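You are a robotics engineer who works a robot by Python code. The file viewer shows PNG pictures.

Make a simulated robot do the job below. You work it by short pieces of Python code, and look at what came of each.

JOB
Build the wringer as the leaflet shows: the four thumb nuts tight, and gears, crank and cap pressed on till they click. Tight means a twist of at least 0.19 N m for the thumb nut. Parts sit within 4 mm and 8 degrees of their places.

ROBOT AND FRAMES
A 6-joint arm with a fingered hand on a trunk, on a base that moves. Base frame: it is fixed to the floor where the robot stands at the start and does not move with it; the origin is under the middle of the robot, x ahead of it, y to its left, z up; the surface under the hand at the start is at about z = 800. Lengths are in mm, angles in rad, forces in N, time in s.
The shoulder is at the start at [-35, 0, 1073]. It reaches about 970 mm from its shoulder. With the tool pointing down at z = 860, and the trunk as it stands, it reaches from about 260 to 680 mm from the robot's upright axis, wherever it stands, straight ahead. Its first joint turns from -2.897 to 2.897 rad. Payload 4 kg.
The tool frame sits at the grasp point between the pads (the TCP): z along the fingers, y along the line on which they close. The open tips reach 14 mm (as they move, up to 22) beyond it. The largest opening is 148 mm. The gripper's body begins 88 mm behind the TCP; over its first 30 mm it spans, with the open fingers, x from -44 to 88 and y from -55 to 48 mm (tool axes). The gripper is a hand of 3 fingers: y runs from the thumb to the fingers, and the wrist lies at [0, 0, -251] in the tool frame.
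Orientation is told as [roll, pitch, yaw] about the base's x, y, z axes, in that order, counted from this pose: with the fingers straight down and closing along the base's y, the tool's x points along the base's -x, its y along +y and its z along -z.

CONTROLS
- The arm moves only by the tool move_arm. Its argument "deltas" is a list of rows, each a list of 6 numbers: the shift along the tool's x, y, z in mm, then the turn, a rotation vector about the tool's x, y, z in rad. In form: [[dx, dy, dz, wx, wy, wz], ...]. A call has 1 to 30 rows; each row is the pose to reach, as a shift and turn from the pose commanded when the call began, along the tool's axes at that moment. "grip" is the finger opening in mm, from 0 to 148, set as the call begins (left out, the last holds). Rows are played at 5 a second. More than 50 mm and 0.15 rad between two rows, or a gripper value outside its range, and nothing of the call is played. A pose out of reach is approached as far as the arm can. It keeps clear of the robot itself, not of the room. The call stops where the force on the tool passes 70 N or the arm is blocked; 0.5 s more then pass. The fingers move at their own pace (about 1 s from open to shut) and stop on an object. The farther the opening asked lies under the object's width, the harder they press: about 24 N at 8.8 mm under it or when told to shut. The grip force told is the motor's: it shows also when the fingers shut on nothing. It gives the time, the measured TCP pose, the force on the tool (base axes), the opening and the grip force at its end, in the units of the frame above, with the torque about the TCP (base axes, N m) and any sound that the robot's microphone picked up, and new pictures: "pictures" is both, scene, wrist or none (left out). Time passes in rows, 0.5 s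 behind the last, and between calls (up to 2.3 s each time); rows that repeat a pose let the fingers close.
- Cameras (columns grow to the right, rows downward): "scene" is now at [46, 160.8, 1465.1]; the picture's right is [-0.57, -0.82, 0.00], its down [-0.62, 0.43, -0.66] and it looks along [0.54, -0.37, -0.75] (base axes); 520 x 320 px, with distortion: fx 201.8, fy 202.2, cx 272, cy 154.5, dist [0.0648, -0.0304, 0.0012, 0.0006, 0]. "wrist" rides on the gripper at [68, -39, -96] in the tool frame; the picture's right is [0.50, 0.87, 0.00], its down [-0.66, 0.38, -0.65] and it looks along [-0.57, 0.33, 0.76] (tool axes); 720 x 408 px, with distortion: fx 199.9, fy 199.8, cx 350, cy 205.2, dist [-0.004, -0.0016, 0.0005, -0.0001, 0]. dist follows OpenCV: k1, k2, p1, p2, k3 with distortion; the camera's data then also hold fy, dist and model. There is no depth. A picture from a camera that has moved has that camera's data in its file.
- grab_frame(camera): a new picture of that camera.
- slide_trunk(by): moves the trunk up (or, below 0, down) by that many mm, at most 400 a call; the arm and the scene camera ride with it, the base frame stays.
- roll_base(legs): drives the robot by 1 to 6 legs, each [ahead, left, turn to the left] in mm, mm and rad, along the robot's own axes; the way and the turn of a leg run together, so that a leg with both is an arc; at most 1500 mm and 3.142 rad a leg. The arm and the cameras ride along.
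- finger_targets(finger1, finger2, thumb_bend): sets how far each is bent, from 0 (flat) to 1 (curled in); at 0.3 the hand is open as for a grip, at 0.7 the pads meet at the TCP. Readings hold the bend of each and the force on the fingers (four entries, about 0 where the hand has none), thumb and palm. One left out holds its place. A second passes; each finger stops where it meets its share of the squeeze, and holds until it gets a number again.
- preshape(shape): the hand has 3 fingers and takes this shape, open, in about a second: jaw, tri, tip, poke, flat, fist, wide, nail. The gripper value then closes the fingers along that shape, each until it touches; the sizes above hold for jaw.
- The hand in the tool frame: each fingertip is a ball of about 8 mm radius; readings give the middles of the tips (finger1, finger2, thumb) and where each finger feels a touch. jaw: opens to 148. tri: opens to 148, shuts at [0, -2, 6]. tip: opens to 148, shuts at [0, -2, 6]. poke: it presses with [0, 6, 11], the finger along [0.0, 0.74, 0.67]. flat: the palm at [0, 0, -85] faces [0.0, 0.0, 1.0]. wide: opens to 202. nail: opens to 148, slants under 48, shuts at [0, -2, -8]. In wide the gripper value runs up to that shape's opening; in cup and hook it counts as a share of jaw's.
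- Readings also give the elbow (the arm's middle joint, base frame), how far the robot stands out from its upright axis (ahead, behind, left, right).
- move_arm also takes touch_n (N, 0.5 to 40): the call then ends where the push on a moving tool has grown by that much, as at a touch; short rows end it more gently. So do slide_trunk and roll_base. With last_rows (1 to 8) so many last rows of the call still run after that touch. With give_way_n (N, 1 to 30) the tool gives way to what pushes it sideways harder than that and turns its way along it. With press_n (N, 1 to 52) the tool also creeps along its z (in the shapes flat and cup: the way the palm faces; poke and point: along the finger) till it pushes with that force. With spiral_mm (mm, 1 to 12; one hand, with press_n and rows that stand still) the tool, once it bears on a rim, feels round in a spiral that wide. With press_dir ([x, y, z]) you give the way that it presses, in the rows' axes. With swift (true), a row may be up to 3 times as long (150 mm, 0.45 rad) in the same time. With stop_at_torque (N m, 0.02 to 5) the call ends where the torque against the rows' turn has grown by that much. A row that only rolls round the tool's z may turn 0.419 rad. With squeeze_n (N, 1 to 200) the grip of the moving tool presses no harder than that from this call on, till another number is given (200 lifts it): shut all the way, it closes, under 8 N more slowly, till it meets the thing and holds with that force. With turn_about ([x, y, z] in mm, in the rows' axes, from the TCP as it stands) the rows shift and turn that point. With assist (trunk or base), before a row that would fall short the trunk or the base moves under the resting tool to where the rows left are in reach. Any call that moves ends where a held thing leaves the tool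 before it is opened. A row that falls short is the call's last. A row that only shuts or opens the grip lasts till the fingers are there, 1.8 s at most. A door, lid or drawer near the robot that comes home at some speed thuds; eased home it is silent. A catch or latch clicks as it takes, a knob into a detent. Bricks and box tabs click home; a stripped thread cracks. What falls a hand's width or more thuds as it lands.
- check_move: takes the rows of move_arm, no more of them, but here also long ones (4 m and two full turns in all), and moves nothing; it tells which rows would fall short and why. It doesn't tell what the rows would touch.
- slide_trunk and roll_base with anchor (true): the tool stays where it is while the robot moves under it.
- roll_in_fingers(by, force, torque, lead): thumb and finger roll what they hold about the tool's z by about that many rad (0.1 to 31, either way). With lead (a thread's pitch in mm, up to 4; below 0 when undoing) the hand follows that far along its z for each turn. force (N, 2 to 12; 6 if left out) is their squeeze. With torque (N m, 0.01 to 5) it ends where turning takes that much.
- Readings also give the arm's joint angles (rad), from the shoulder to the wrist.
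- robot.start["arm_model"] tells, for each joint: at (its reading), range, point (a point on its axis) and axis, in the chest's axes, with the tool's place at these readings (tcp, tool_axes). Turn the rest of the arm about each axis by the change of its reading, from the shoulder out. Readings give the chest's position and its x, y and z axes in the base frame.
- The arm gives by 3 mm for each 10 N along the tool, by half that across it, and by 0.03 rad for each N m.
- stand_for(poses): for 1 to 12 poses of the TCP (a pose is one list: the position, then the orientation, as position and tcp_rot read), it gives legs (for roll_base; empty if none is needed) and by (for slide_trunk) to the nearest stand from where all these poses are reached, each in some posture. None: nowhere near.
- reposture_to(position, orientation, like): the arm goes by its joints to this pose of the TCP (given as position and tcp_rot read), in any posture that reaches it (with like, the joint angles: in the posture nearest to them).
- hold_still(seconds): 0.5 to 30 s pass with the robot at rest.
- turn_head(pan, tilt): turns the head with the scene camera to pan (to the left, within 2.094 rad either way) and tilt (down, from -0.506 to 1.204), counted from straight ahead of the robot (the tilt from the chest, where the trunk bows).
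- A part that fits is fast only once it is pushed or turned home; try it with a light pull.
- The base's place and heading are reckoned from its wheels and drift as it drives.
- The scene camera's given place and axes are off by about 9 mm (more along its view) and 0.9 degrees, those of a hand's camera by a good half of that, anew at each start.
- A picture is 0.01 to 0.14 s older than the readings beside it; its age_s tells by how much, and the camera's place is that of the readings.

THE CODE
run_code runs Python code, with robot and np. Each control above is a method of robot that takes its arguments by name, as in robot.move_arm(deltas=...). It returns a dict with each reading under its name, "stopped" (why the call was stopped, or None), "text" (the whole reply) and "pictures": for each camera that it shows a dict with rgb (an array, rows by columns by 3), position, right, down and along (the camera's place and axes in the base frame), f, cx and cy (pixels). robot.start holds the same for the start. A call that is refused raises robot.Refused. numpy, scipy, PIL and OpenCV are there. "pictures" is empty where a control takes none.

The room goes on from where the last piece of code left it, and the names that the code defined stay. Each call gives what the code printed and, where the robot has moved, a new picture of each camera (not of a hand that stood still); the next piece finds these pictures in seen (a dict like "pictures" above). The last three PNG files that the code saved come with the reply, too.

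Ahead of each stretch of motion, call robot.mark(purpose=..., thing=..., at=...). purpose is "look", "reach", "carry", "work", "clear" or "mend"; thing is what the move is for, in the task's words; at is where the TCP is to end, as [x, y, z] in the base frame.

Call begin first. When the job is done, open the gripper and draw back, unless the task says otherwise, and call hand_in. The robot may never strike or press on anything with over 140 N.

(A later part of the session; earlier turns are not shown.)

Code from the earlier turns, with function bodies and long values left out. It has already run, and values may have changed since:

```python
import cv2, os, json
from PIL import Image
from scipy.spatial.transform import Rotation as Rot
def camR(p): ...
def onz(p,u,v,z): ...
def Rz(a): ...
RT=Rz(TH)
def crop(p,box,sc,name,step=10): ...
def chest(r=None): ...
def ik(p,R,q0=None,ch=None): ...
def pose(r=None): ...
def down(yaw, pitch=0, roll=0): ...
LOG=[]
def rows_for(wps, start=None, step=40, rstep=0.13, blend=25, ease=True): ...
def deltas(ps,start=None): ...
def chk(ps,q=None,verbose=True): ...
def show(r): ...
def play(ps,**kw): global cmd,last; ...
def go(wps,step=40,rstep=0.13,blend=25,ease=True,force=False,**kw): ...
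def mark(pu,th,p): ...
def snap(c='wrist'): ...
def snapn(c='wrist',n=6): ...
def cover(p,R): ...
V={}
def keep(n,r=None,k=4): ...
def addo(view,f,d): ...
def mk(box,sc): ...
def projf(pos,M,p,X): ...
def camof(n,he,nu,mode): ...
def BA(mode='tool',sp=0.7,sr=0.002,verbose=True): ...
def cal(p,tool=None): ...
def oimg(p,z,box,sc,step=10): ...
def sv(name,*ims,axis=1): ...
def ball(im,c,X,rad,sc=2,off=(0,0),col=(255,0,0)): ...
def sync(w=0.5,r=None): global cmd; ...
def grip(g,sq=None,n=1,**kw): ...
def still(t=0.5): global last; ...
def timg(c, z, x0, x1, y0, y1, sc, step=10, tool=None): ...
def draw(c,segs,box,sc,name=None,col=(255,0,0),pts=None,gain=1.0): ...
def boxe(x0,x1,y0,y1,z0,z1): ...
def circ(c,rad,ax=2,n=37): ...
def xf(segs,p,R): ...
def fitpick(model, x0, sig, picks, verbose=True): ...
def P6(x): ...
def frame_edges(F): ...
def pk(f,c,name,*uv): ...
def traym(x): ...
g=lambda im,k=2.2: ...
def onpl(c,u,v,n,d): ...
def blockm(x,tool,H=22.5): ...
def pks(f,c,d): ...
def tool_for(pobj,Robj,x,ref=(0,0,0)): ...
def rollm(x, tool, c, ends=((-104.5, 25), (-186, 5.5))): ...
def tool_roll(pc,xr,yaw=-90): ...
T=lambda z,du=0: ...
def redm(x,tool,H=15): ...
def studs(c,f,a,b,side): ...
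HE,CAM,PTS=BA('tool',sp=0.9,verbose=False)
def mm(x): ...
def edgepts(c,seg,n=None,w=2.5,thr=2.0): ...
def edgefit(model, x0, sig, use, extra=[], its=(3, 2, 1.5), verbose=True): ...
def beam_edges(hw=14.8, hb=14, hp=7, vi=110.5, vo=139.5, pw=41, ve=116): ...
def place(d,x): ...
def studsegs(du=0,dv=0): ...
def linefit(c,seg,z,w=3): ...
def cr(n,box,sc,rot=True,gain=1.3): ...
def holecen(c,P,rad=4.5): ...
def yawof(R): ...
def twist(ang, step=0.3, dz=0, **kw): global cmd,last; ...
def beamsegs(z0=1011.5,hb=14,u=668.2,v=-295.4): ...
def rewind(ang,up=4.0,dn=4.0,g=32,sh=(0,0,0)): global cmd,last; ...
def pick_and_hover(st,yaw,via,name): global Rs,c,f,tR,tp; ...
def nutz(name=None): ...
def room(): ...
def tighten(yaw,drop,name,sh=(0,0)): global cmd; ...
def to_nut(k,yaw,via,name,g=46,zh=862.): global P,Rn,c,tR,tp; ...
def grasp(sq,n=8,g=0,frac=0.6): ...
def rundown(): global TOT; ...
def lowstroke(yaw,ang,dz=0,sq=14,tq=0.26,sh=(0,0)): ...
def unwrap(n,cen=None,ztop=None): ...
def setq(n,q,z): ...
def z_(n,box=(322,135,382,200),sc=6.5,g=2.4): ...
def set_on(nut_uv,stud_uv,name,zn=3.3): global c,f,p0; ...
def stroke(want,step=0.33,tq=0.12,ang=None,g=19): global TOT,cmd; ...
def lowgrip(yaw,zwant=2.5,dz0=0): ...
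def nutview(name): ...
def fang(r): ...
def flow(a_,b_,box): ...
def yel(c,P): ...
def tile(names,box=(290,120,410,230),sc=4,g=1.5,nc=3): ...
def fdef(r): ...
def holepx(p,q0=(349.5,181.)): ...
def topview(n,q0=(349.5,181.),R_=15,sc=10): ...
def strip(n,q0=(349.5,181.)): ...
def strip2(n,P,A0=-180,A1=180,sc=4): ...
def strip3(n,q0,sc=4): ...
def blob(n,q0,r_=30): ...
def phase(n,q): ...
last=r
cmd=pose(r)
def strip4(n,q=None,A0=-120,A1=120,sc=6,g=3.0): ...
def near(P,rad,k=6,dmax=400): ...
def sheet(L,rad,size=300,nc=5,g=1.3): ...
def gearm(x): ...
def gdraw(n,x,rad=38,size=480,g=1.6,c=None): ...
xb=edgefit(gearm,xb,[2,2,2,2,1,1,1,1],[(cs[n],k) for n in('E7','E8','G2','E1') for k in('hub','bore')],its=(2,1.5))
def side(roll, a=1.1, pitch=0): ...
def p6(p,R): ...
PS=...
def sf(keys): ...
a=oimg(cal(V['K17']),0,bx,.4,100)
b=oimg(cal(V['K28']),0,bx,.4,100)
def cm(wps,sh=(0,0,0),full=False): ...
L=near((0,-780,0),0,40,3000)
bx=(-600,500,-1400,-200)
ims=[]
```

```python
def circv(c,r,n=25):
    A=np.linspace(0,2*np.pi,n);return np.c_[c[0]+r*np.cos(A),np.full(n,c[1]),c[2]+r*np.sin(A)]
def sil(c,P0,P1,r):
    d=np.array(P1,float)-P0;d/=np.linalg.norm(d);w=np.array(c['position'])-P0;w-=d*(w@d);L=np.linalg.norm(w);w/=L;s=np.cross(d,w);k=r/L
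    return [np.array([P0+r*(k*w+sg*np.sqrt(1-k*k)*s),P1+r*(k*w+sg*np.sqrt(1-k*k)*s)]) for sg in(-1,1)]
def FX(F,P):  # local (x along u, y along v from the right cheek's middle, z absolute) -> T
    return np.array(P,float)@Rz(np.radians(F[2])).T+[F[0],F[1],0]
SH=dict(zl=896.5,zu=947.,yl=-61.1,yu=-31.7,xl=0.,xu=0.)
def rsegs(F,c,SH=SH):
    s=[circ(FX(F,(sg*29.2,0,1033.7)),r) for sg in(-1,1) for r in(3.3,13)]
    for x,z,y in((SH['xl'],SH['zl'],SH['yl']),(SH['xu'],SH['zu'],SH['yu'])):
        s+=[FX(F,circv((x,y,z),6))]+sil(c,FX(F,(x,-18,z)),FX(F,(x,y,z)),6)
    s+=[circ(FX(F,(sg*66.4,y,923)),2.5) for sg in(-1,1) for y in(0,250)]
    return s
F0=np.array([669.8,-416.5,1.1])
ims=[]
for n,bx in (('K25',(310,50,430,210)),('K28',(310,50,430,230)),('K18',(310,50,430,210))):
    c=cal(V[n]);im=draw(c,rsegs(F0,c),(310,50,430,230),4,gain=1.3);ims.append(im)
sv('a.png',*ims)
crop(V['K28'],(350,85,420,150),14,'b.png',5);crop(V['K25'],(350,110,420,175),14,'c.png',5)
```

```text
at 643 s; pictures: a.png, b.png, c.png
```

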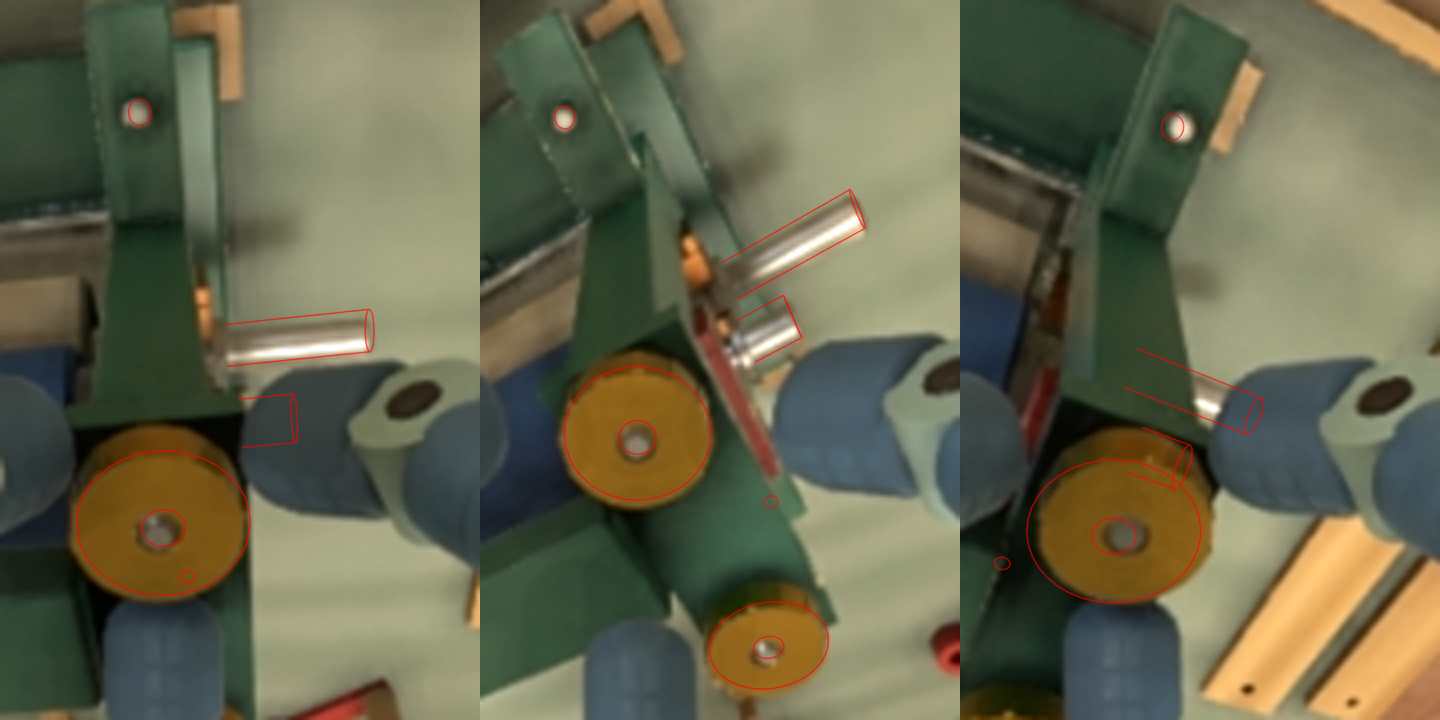

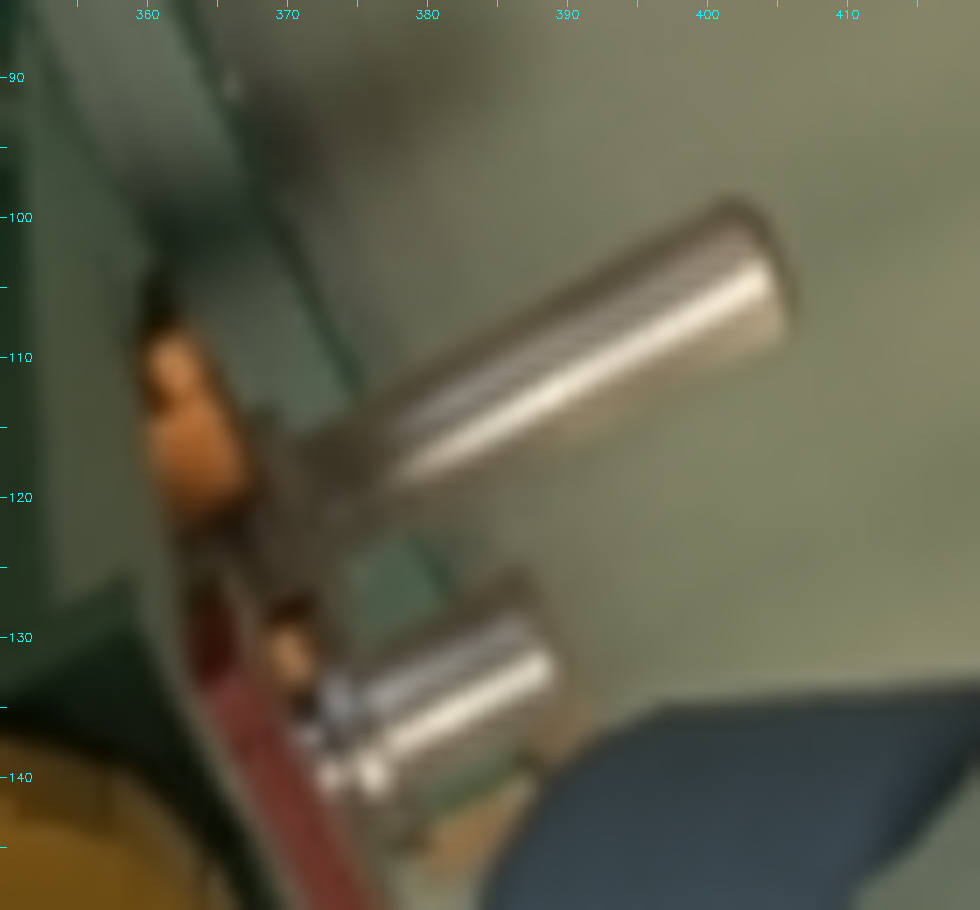

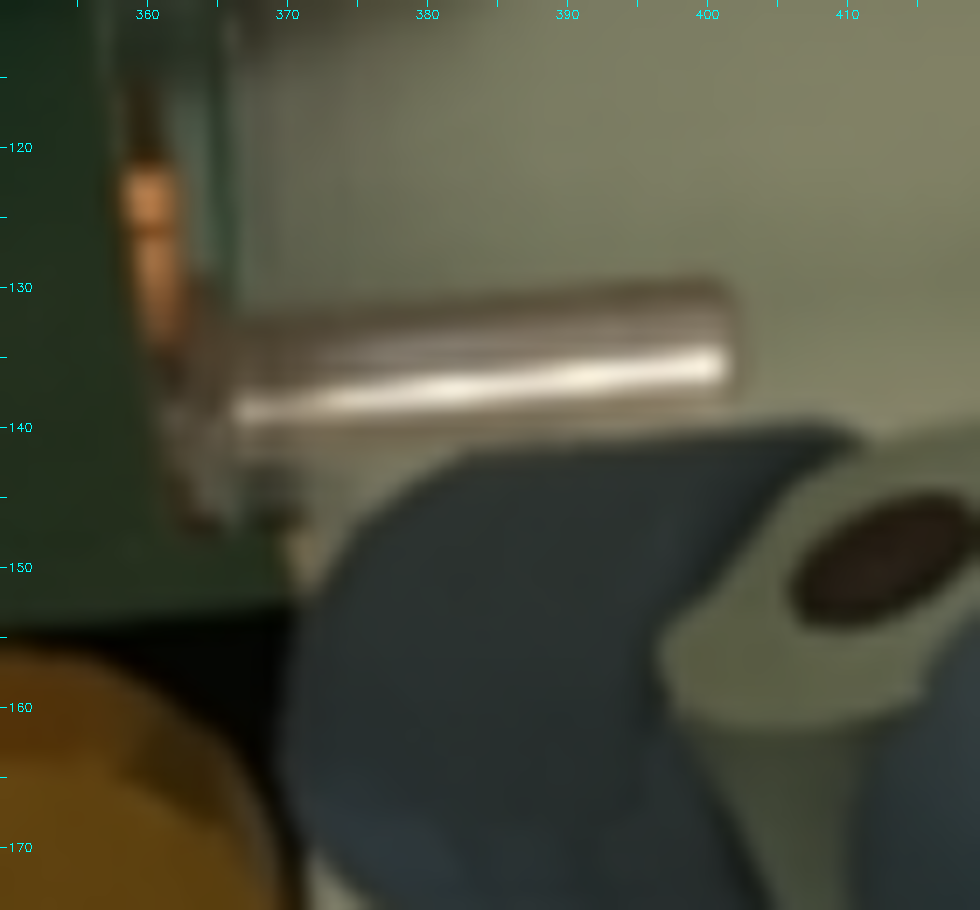

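```python
OLD=dict(ch=chest(),base=last['robot x, y, heading'],raw=snap('scene'))
mark('reach','black gear',[654,-566,1067])
r=robot.roll_base(legs=[[-45,-150,0]]);last=r;LOG.append(r);show(r);cmd=pose(r)
print(RT.T@np.r_[r['robot x, y, heading'][:2],0],np.degrees(r['robot x, y, heading'][2]),chest()[0])
keep('M1');V['S10']=snapn('scene',4)
c=cal(V['M1'])
draw(c,rsegs(F0,c),(100,0,500,300),3,'a.png',gain=1.2)
Image.fromarray(cv2.resize(V['S10']['rgb'],None,fx=3,fy=3,interpolation=cv2.INTER_CUBIC)).save('s.png')
```

```text
t=645.5 p [ 654.1 -565.4 1064.9] rpy [ -0.2   0.5 122.2] F [ 0.1  0.5 -0.4] M [0.03 0.01 0.01] open 44.7 gf 0.1 stop: None
[  80.042 -528.285    0.   ] 16.55848027928079 [  13.007 -529.332 1077.9  ]
M1 cam in tool [ 67.6 -39.  -95.4] tips [[27.0, 15.8, 5.7], [-26.5, 15.3, 5.2], [0.6, -30.0, 6.0]] [0.58, 0.58, 0.58]
at 646 s; pictures: scene, wrist, a.png, s.png
```

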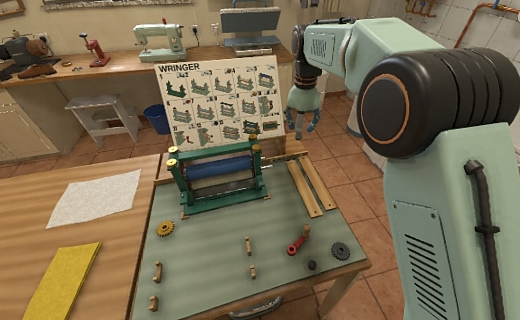

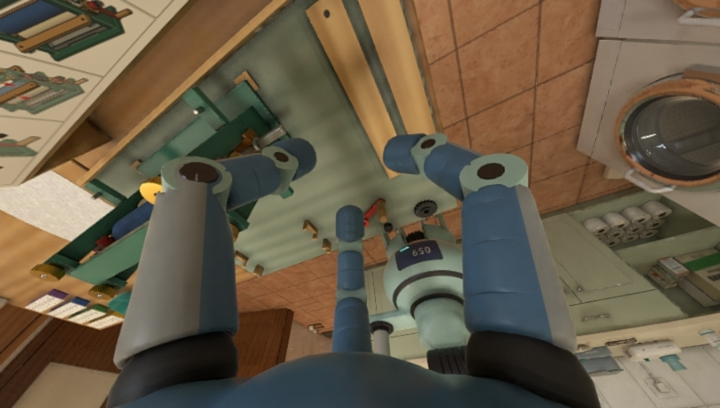

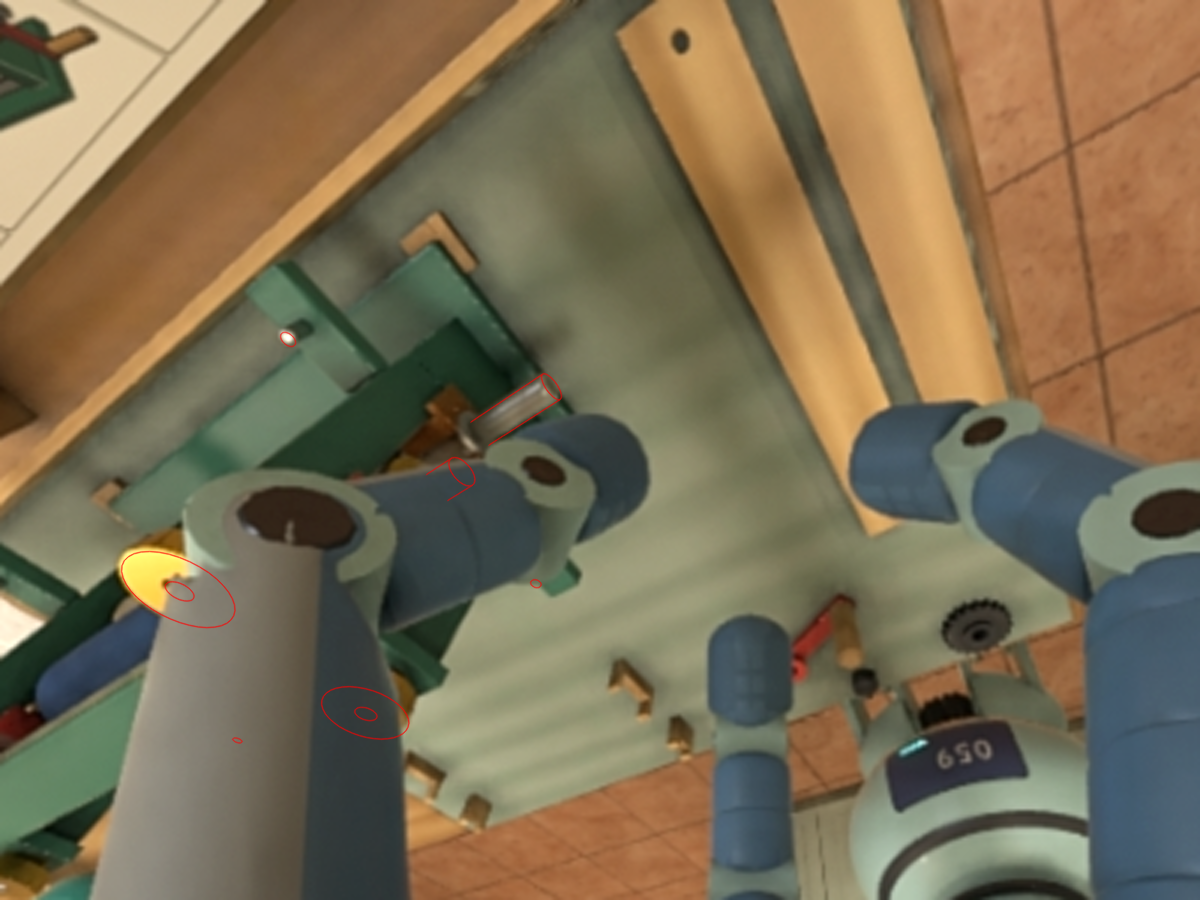

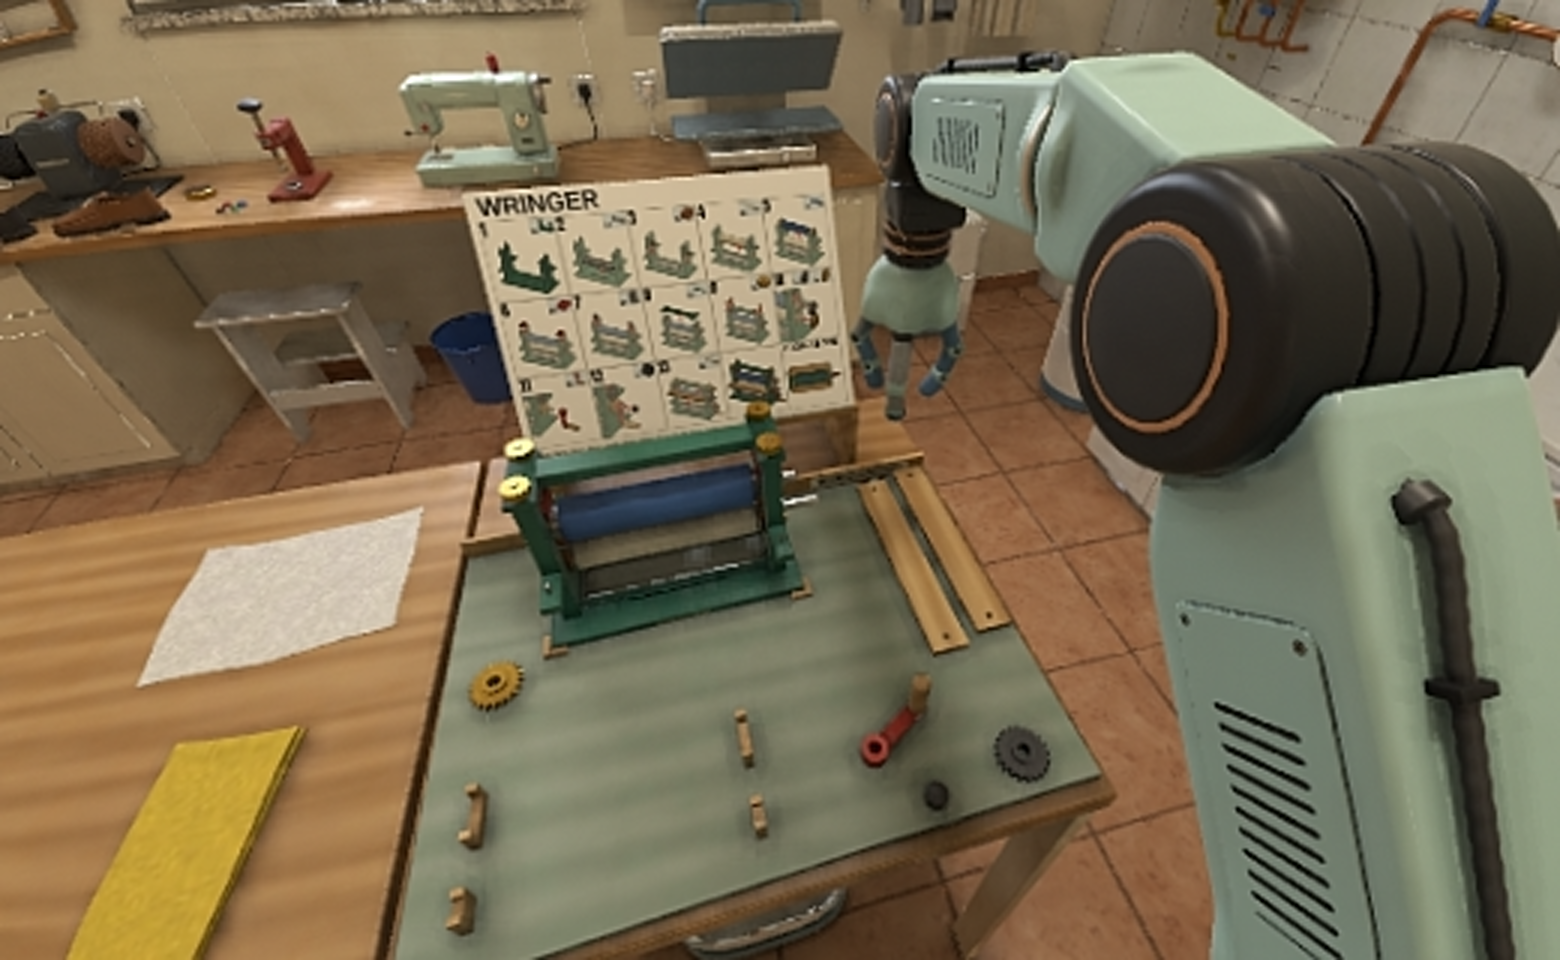

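```python
def scene_cal(raw):
    a=OLD['raw'];b=CAM['S3'];Ra=camR(a);Rb=camR(b);dR=Ra.T@Rb;dp=Ra.T@(np.array(b['position'])-a['position'])
    R_=camR(raw)@dR;q=dict(raw);q.update(position=np.array(raw['position'])+camR(raw)@dp,right=R_[:,0],down=R_[:,1],along=R_[:,2]);return q
S=scene_cal(V['S10']);print(S['position'],CAM['S3']['position'])
def allsegs(F,c):
    return rsegs(F,c)+[circ(FX(F,(sg*29.2,250,1033.7)),r) for sg in(-1,1) for r in(3.3,13)]
draw(S,allsegs(F0,S),(150,120,390,280),6,'a.png')
c=cal(V['M1'])
m=crop(V['M1'],(340,170,460,250),10,'b.png',5)
```

```text
[ 159.903 -343.353 1452.034] [ 204.507 -195.718 1451.934]
at 646 s; pictures: a.png, b.png
```

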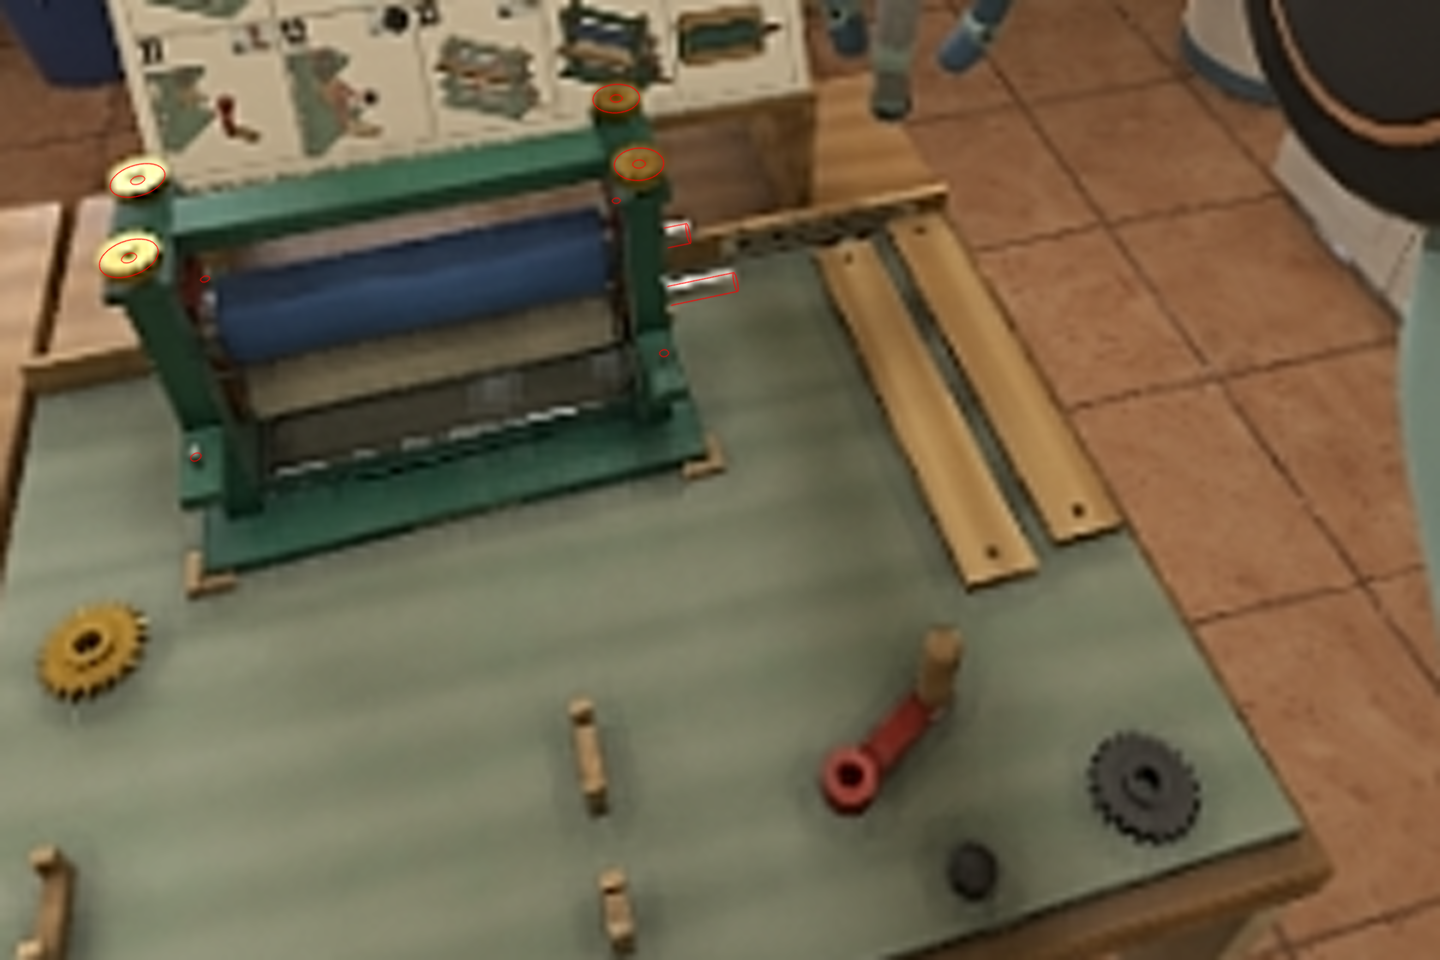

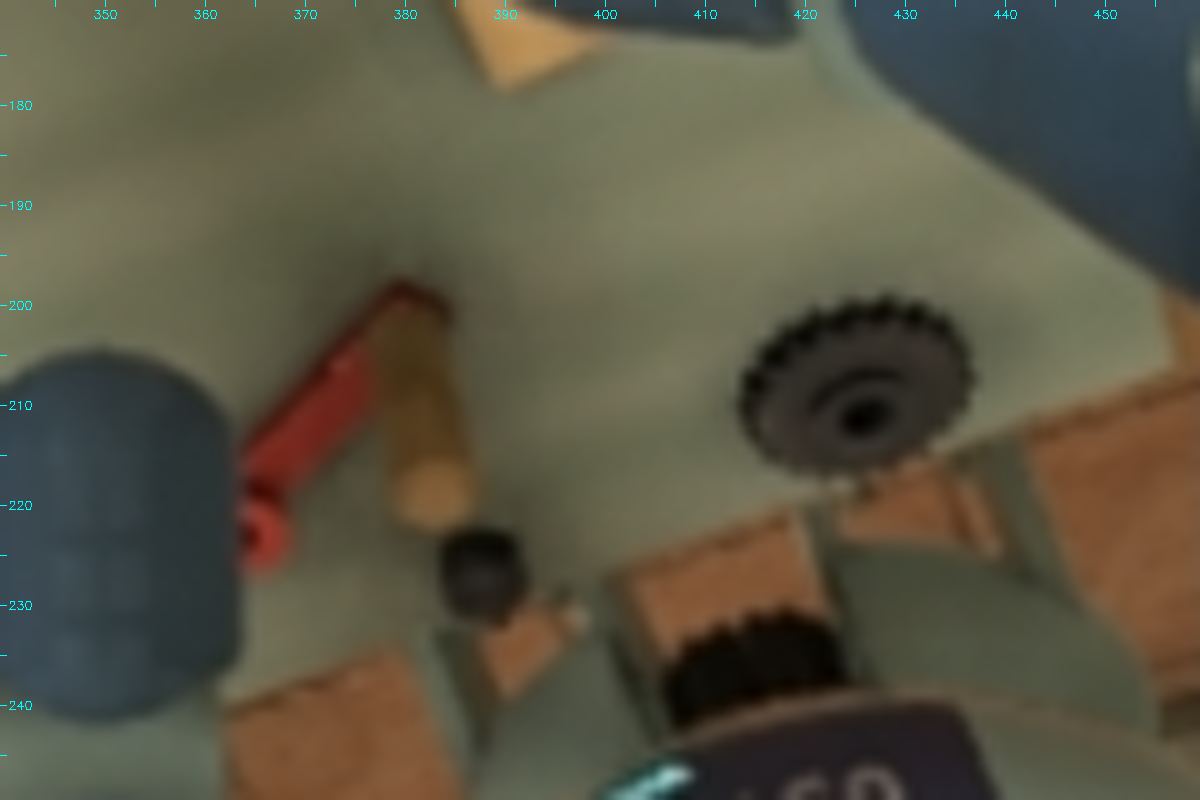

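```python
CAM['S10']=S
PB=onz(S,340.6,249.2,826.5);print('black',PB.round(1),onz(cal(V['M1']),425.5,211,826.5).round(1))
print('crank',onz(S,291.2,248.7,828).round(1),'cap',onz(S,311.6,264.2,824).round(1),'yellow',onz(S,164.2,226.6,826.5).round(1))
P=np.array([355.,-606.,866])
mark('reach','black gear',[355,-606,828])
r=go([(np.array([400,-603,935.]),down(-186)),(P,down(-180))],blend=40,grip=66)
keep('M2');c=cal(V['M2'])
xb[:2]=PB[:2];xb[2:]=[822,826.5,24,11.9,6.5,26.5]
Image.fromarray(gdraw('M2',xb,size=900)).save('a.png')
```

```text
black [ 355.9 -605.6  826.5] [ 359.8 -604.9  826.5]
crank [ 393.  -463.1  828. ] cap [ 339.9 -506.3  824. ] yellow [567.8 -88.3 826.5]
rows 11 ik err 0.0 margins [2.62 1.53 0.14 2.76 0.69 0.55] qend [0.24 0.14 0.   2.43 0.1  0.41 1.23]
t=648.2 p [ 354.8 -605.5  867.5] rpy [   0.     0.3 -179.7] F [-0.7 -0.8 -0.9] M [-0.01 -0.01  0.  ] open 66.2 gf 0.0 stop: None
    joints allow a turn about the tool's z of: [1.745, -4.189]
M2 cam in tool [ 68.4 -39.3 -95. ] tips [[35.3, 19.5, 6.5], [-34.8, 20.1, 7.1], [-0.4, -41.5, 6.2]] [0.52, 0.52, 0.52]
at 648 s; pictures: scene, wrist, a.png
```

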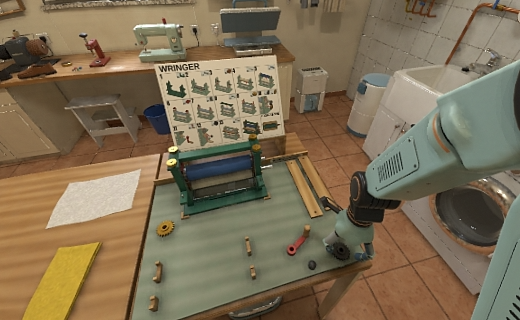

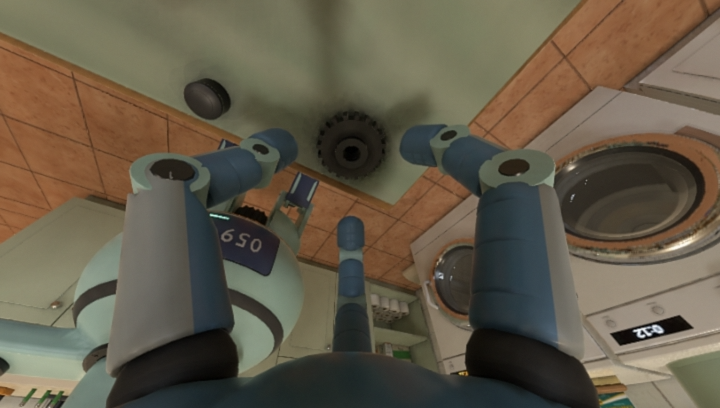

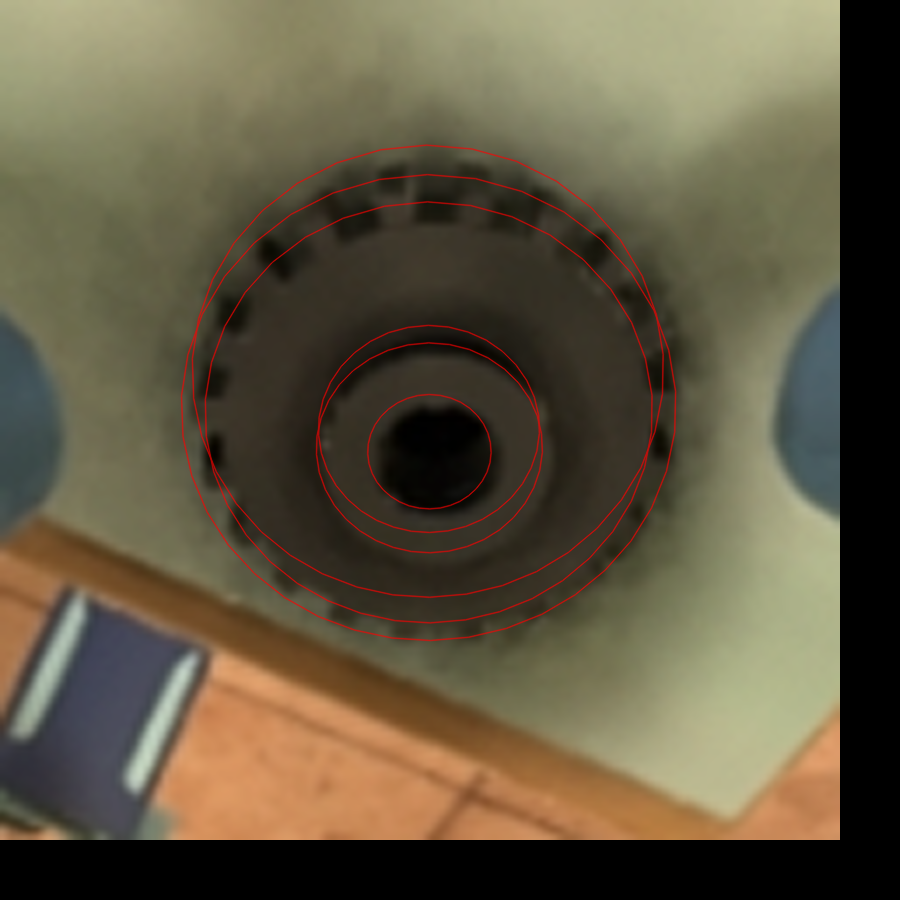

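```python
c=cal(V['M2'])
xb=edgefit(gearm,xb,[2,2,.01,.3,.01,.01,.3,.01],[(c,'bore'),(c,'hub')],its=(2.5,1.5))
P=np.array([xb[0],xb[1],829.5])+np.r_[(cmd[0]-pose()[0])[:2]*0.5,0]
r=go([(P,down(-180))],step=16,grip=62)
keep('M3');c=cal(V['M3'])
x2=edgefit(gearm,xb,[2,2,.01,1.5,.01,.01,.3,.01],[(c,'bore'),(c,'hub')],its=(2.5,1.5))
print('rel',np.round(np.r_[x2[:2],x2[3]]-pose()[0],1))
Image.fromarray(gdraw('M3',x2,size=900)).save('a.png')
```

```text
x [ 355.51 -606.94  822.    826.71   24.     11.9     6.34   26.5 ] 
sd [0.17 0.12 0.01 0.37 0.01 0.01 0.07 0.01]
{'bore': (37, -0.02, 0.2), 'hub': (37, 0.17, 0.27)}
rows 4 ik err 0.0 margins [2.62 1.63 0.13 2.72 1.61 1.77] qend [0.24 0.25 0.   2.43 0.14 0.3  1.19]
t=649.4 p [ 355.8 -606.9  829.1] rpy [   0.     0.2 -179.7] F [-0.2 -1.5  0.2] M [ 0.02 -0.01  0.02] open 61.9 gf 0.1 stop: None
    joints allow a turn about the tool's z of: [1.745, -4.189]
M3 cam in tool [ 66.5 -38.6 -96.3] tips [[34.2, 18.3, 5.6], [-33.1, 20.8, 6.0], [0.0, -39.3, 6.1]] [0.53, 0.53, 0.53]
x [ 356.49 -606.33  822.    826.25   24.     11.9     6.36   26.5 ] 
sd [0.27 0.16 0.01 0.46 0.01 0.01 0.07 0.01]
{'bore': (37, -0.06, 0.36), 'hub': (37, 0.02, 0.2)}
rel [ 0.7  0.6 -2.9]
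at 649 s; pictures: scene, wrist, a.png
```

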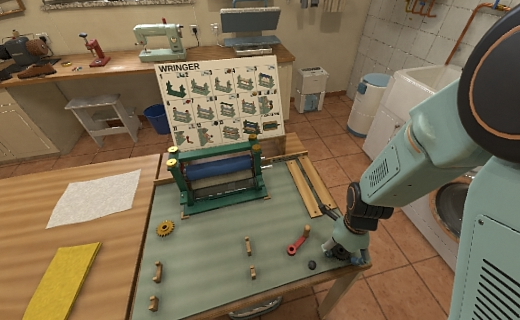

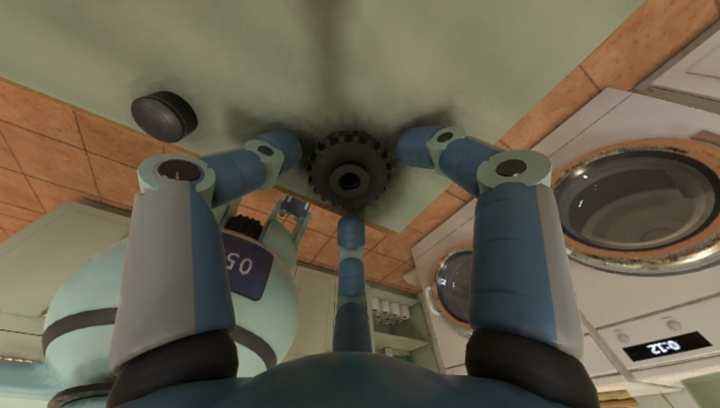

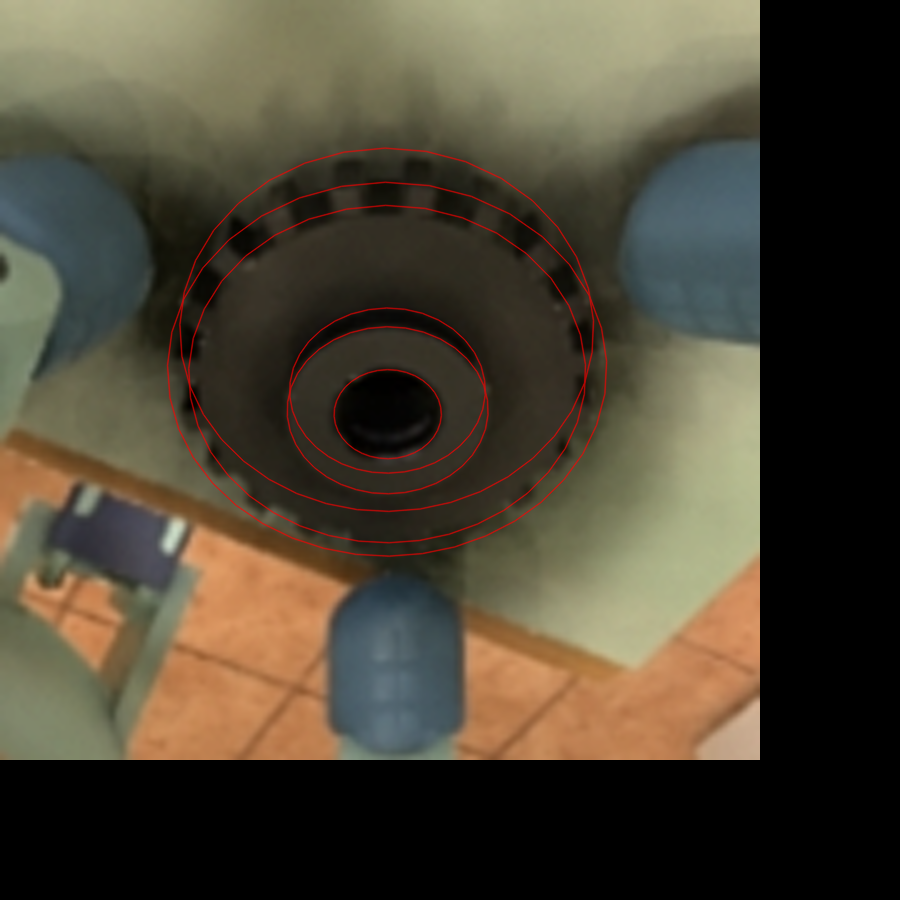

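```python
pc,Rc=cmd
r=play([(pc+[0.5,0.5,-1.5],Rc)]*3,press_n=3);print(r['fingertips'],r['finger forces'])
r=play([cmd]*6,grip=0,squeeze_n=12,press_n=3);print(r['fingertips'],r['finger forces'],fdef(r))
keep('M4');c=cal(V['M4'])
x3=edgefit(gearm,x2,[2,2,.01,1.5,.01,.01,.3,.01],[(c,'bore'),(c,'hub')],its=(3.5,2,1.5))
print('rel',np.round(np.r_[x3[:2],x3[3]]-pose()[0],1))
Image.fromarray(gdraw('M4',x3,size=900)).save('a.png')
```

```text
t=650.3 p [ 355.7 -605.9  825.4] rpy [   0.1    0.3 -179.7] F [-0.6  0.3  3.4] M [-0.07 -0.02 -0.01] open 62.2 gf 0.1 stop: None
    mean force: [-0.13, 0.14, 0.99]
    touch: [[32.9, 19.9, 14.0], [-33.9, 17.7, 15.1], -]
    joints allow a turn about the tool's z of: [1.745, -4.189]
[[32.8, 18.8, 5.8], [-33.1, 20.8, 6.0], [0.0, -39.3, 6.1]] [1.7, 1.4, 0.0, 0.0, 0.0, 0.0]
t=652.2 p [ 355.7 -605.9  825. ] rpy [   0.1    0.3 -179.7] F [-0.3 -0.3  4.2] M [-0.08  0.06  0.02] open 46.3 gf 12.1 stop: None
    mean force: [0.34, -0.63, 2.4]
    touch: [[21.5, 11.0, 6.3], [-21.9, 13.1, 7.8], [-0.9, -25.0, 5.0]]
    joints allow a turn about the tool's z of: [1.745, -4.189]
[[25.2, 14.4, 5.3], [-26.7, 15.4, 4.5], [-0.4, -29.9, 4.9]] [11.4, 12.9, 0.1, 0.0, 9.7, 0.0] [-0.1  0.  -0.4]
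M4 cam in tool [ 67.3 -37.9 -97.9] tips [[25.2, 14.4, 5.3], [-26.7, 15.4, 4.5], [-0.4, -29.9, 4.9]] [0.59, 0.59, 0.57]
x [ 355.65 -605.31  822.    825.48   24.     11.9     6.33   26.5 ] 
sd [0.28 0.16 0.01 0.44 0.01 0.01 0.07 0.01]
{'bore': (37, -0.06, 0.45), 'hub': (37, -0.01, 0.16)}
rel [-0.1  0.6  0.5]
at 652 s; pictures: scene, wrist, a.png
```

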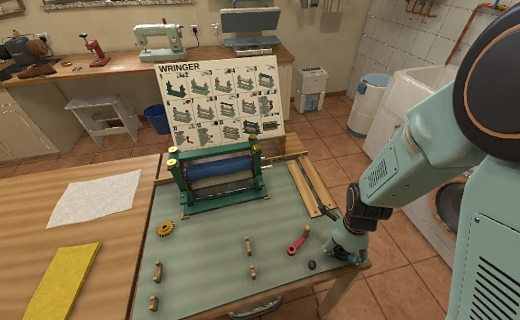

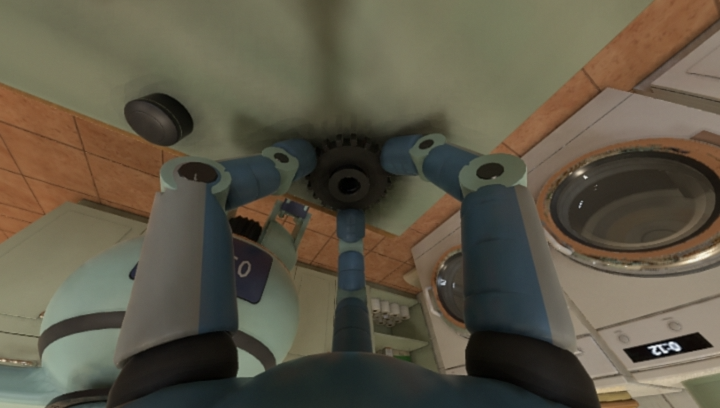

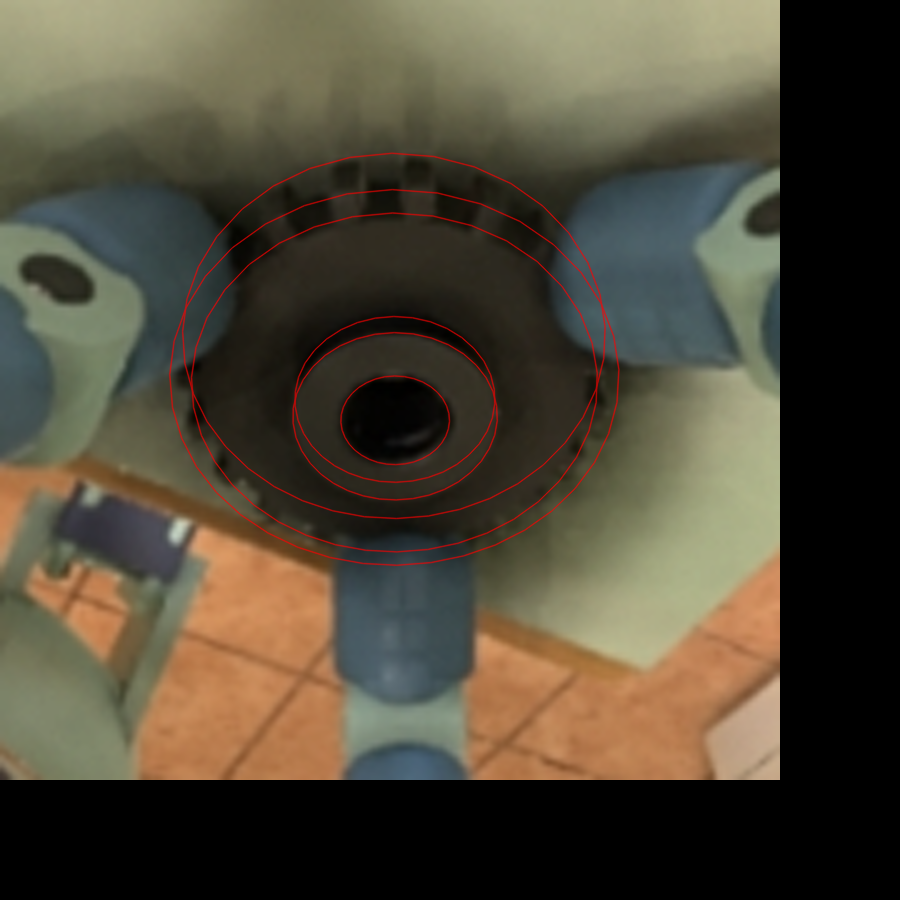

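```python
def ingear(x):  # gear in tool frame: x,y,z of hub top centre, tilt rx, ry (deg)
    R_=Rot.from_rotvec(np.radians([x[3],x[4],0])).as_matrix();o={}
    for k,(z,rr) in dict(hub=(0,11.9),bore=(0,6.35),root=(4.3,23.3),tip=(4.3,26.3),tipb=(14,26.3)).items():
        o[k]=circ((0,0,z),rr)@R_.T+x[:3]
    return o
def tcam(n): return cal(V[n],(np.zeros(3),np.eye(3)))
def heldgear(n,x0,name=None,g=1.8):
    c=tcam(n);x=edgefit(ingear,x0,[2,2,1,.3,.3],[(c,'bore'),(c,'hub')],its=(3,2,1.5))
    if name: draw(c,list(ingear(x).values()),(290,115,410,225),8,name,gain=g)
    return x
GB=heldgear('M4',[0,0,-.5,0,0])
E=FX(F0,(0,-31.7,947));AXS=Rz(np.radians(F0[2]))@np.array([0,1.,0])
mark('carry','black gear',E-AXS*0)
pc,Rc=cmd
r=play([(pc+[0,0,z],down(-180)) for z in(5,13,24)]);print(r['fingertips'],r['finger forces'],fdef(r))
keep('M5');GB=heldgear('M5',GB,'a.png')
```

```text
x [-0.06 -0.57 -0.47  0.09  0.02] 
sd [0.25 0.15 0.4  0.3  0.29]
{'bore': (37, 0.08, 0.44), 'hub': (37, -0.02, 0.16)}
t=653.3 p [ 356.9 -606.3  850.1] rpy [  0.   -0.2 179.6] F [ 0.3  0.3 -0.5] M [-0.03  0.02  0.  ] open 45.7 gf 11.7 stop: None
    touch: [[21.9, 10.9, 4.8], [-21.4, 12.8, 5.4], [-0.6, -24.8, 5.3]]
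    joints allow a turn about the tool's z of: [1.745, -4.189]
[[25.0, 15.1, 4.7], [-26.7, 15.4, 4.5], [-0.4, -29.9, 4.9]] [9.9, 10.7, 0.0, 0.0, 9.2, 0.0] [ 0.6  0.  -0.4]
M5 cam in tool [ 66.8 -37.7 -94.9] tips [[25.0, 15.1, 4.7], [-26.7, 15.4, 4.5], [-0.4, -29.9, 4.9]] [0.59, 0.59, 0.57]
x [-0.07 -0.36 -0.26  0.18  0.06] 
sd [0.26 0.15 0.42 0.3  0.29]
{'bore': (37, 0.09, 0.46), 'hub': (37, -0.03, 0.18)}
at 653 s; pictures: scene, wrist, a.png
```

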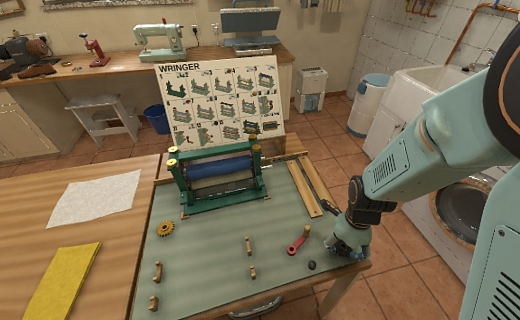

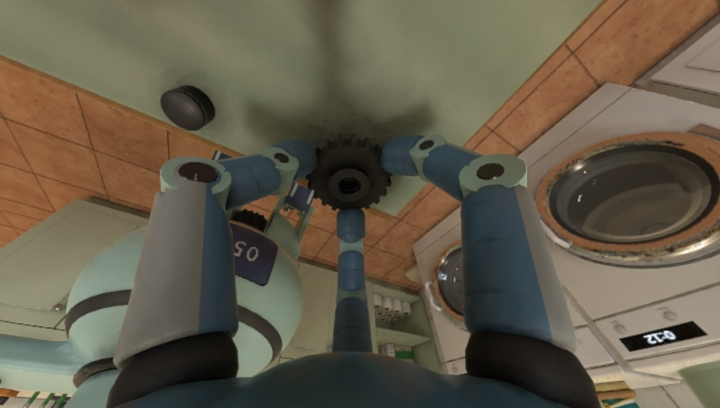

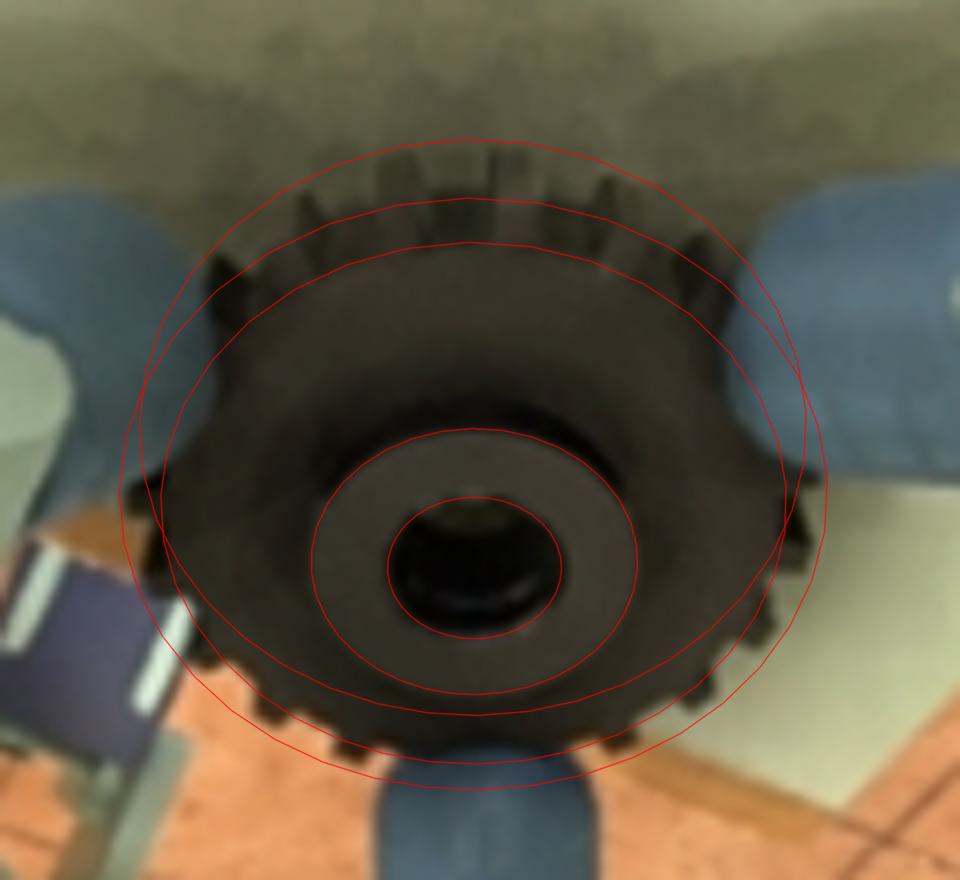

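```python
def tilt(t,roll=0,a=1.1):  # t=0: down, t=90: level, pointing at the frame's right cheek
    return side(roll,a*t/90,pitch=t-90)
print(np.abs(tilt(0)-down(-180)).max())
def jpath(ps):
    q=np.array(last['joint angles']);qs=[q]
    for p,R in ps: q,e=ik(p,R,q);qs.append(q)
    qs=np.array(qs);print('max joint step',np.abs(np.diff(qs,axis=0)).max(0).round(2),'min',qs.min(0).round(2),'max',qs.max(0).round(2))
Ppre=E-AXS*(13.7+46)
W=[(np.array([420,-604,915.]),tilt(3)),(np.array([560,-580,950.]),tilt(45)),(Ppre+[-8,-14,0],tilt(86)),(Ppre,side(0))]
ps=rows_for(W,None,42,.13,40);chk(ps);jpath(ps)
print(robot.check_move(deltas=deltas(ps))['text'])
```

```text
2.220446049250313e-16
rows 15 ik err 0.0 margins [2.45 0.88 0.19 1.47 0.12 1.78] qend [0.33 1.18 0.   0.87 1.4  1.89 0.9 ]
max joint step [0.05 0.11 0.   0.14 0.16 0.14 0.16] min [0.23 0.15 0.   0.87 0.11 0.37 0.74] max [0.42 1.18 0.   2.42 1.4  1.89 1.23]
every row is in reach
fingertips at the last pose, as now bent (base frame): [[815.0, -278.0, 931.0], [766.0, -294.0, 932.0], [791.0, -286.0, 977.0]]
at 653 s; pictures: scene, wrist
```

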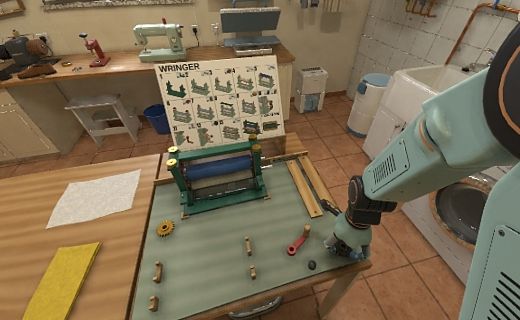

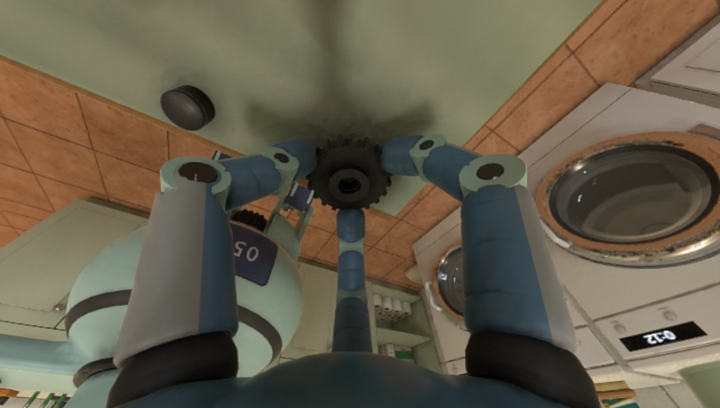

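```python
r=play(ps);print(r['fingertips'],r['finger forces'],fdef(r),r['joint angles'],chest()[0])
keep('M6');GB=heldgear('M6',GB);c=cal(V['M6'])
draw(c,rsegs(F0,c)+[g@c['tool'][1].T+c['tool'][0] for g in ingear(GB).values()],(230,20,470,230),5,'a.png',gain=1.5)
V['S11']=snapn('scene',4);S=scene_cal(V['S11']);print(S['position'],CAM['S10']['position'])
draw(S,allsegs(F0,S)+[g@c['tool'][1].T+c['tool'][0] for g in ingear(GB).values()],(230,120,350,200),10,'b.png')
```

```text
t=656.8 p [ 673.8 -509.7  946.2] rpy [ -90.3   -0.2 -179.3] F [-0.5 -0.  -1.8] M [0.01 0.01 0.  ] open 45.8 gf 12.5 stop: None
    touch: [[20.9, 12.7, 5.5], [-21.7, 12.8, 4.8], [-1.0, -24.1, 4.9]]
    joints allow a turn about the tool's z of: [2.094, -3.84]
[[25.0, 15.1, 4.7], [-26.7, 15.4, 4.5], [-0.7, -28.8, 4.9]] [10.5, 10.8, 0.0, 0.1, 8.9, 0.1] [ 0.6  0.  -0.7] [0.337, 1.185, 0.0, 0.862, 1.401, 1.887, 0.904] [  12.977 -529.428 1077.9  ]
M6 cam in tool [ 67.3 -38.5 -95.9] tips [[25.0, 15.1, 4.7], [-26.7, 15.4, 4.5], [-0.7, -28.8, 4.9]] [0.59, 0.58, 0.58]
x [ 0.1  -0.01 -0.67  0.28  0.08] 
sd [0.3  0.16 0.46 0.31 0.29]
{'bore': (35, -0.14, 0.39), 'hub': (37, 0.02, 0.35)}
[ 159.902 -343.357 1451.933] [ 159.903 -343.353 1452.034]
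at 657 s; pictures: scene, wrist, a.png, b.png
```

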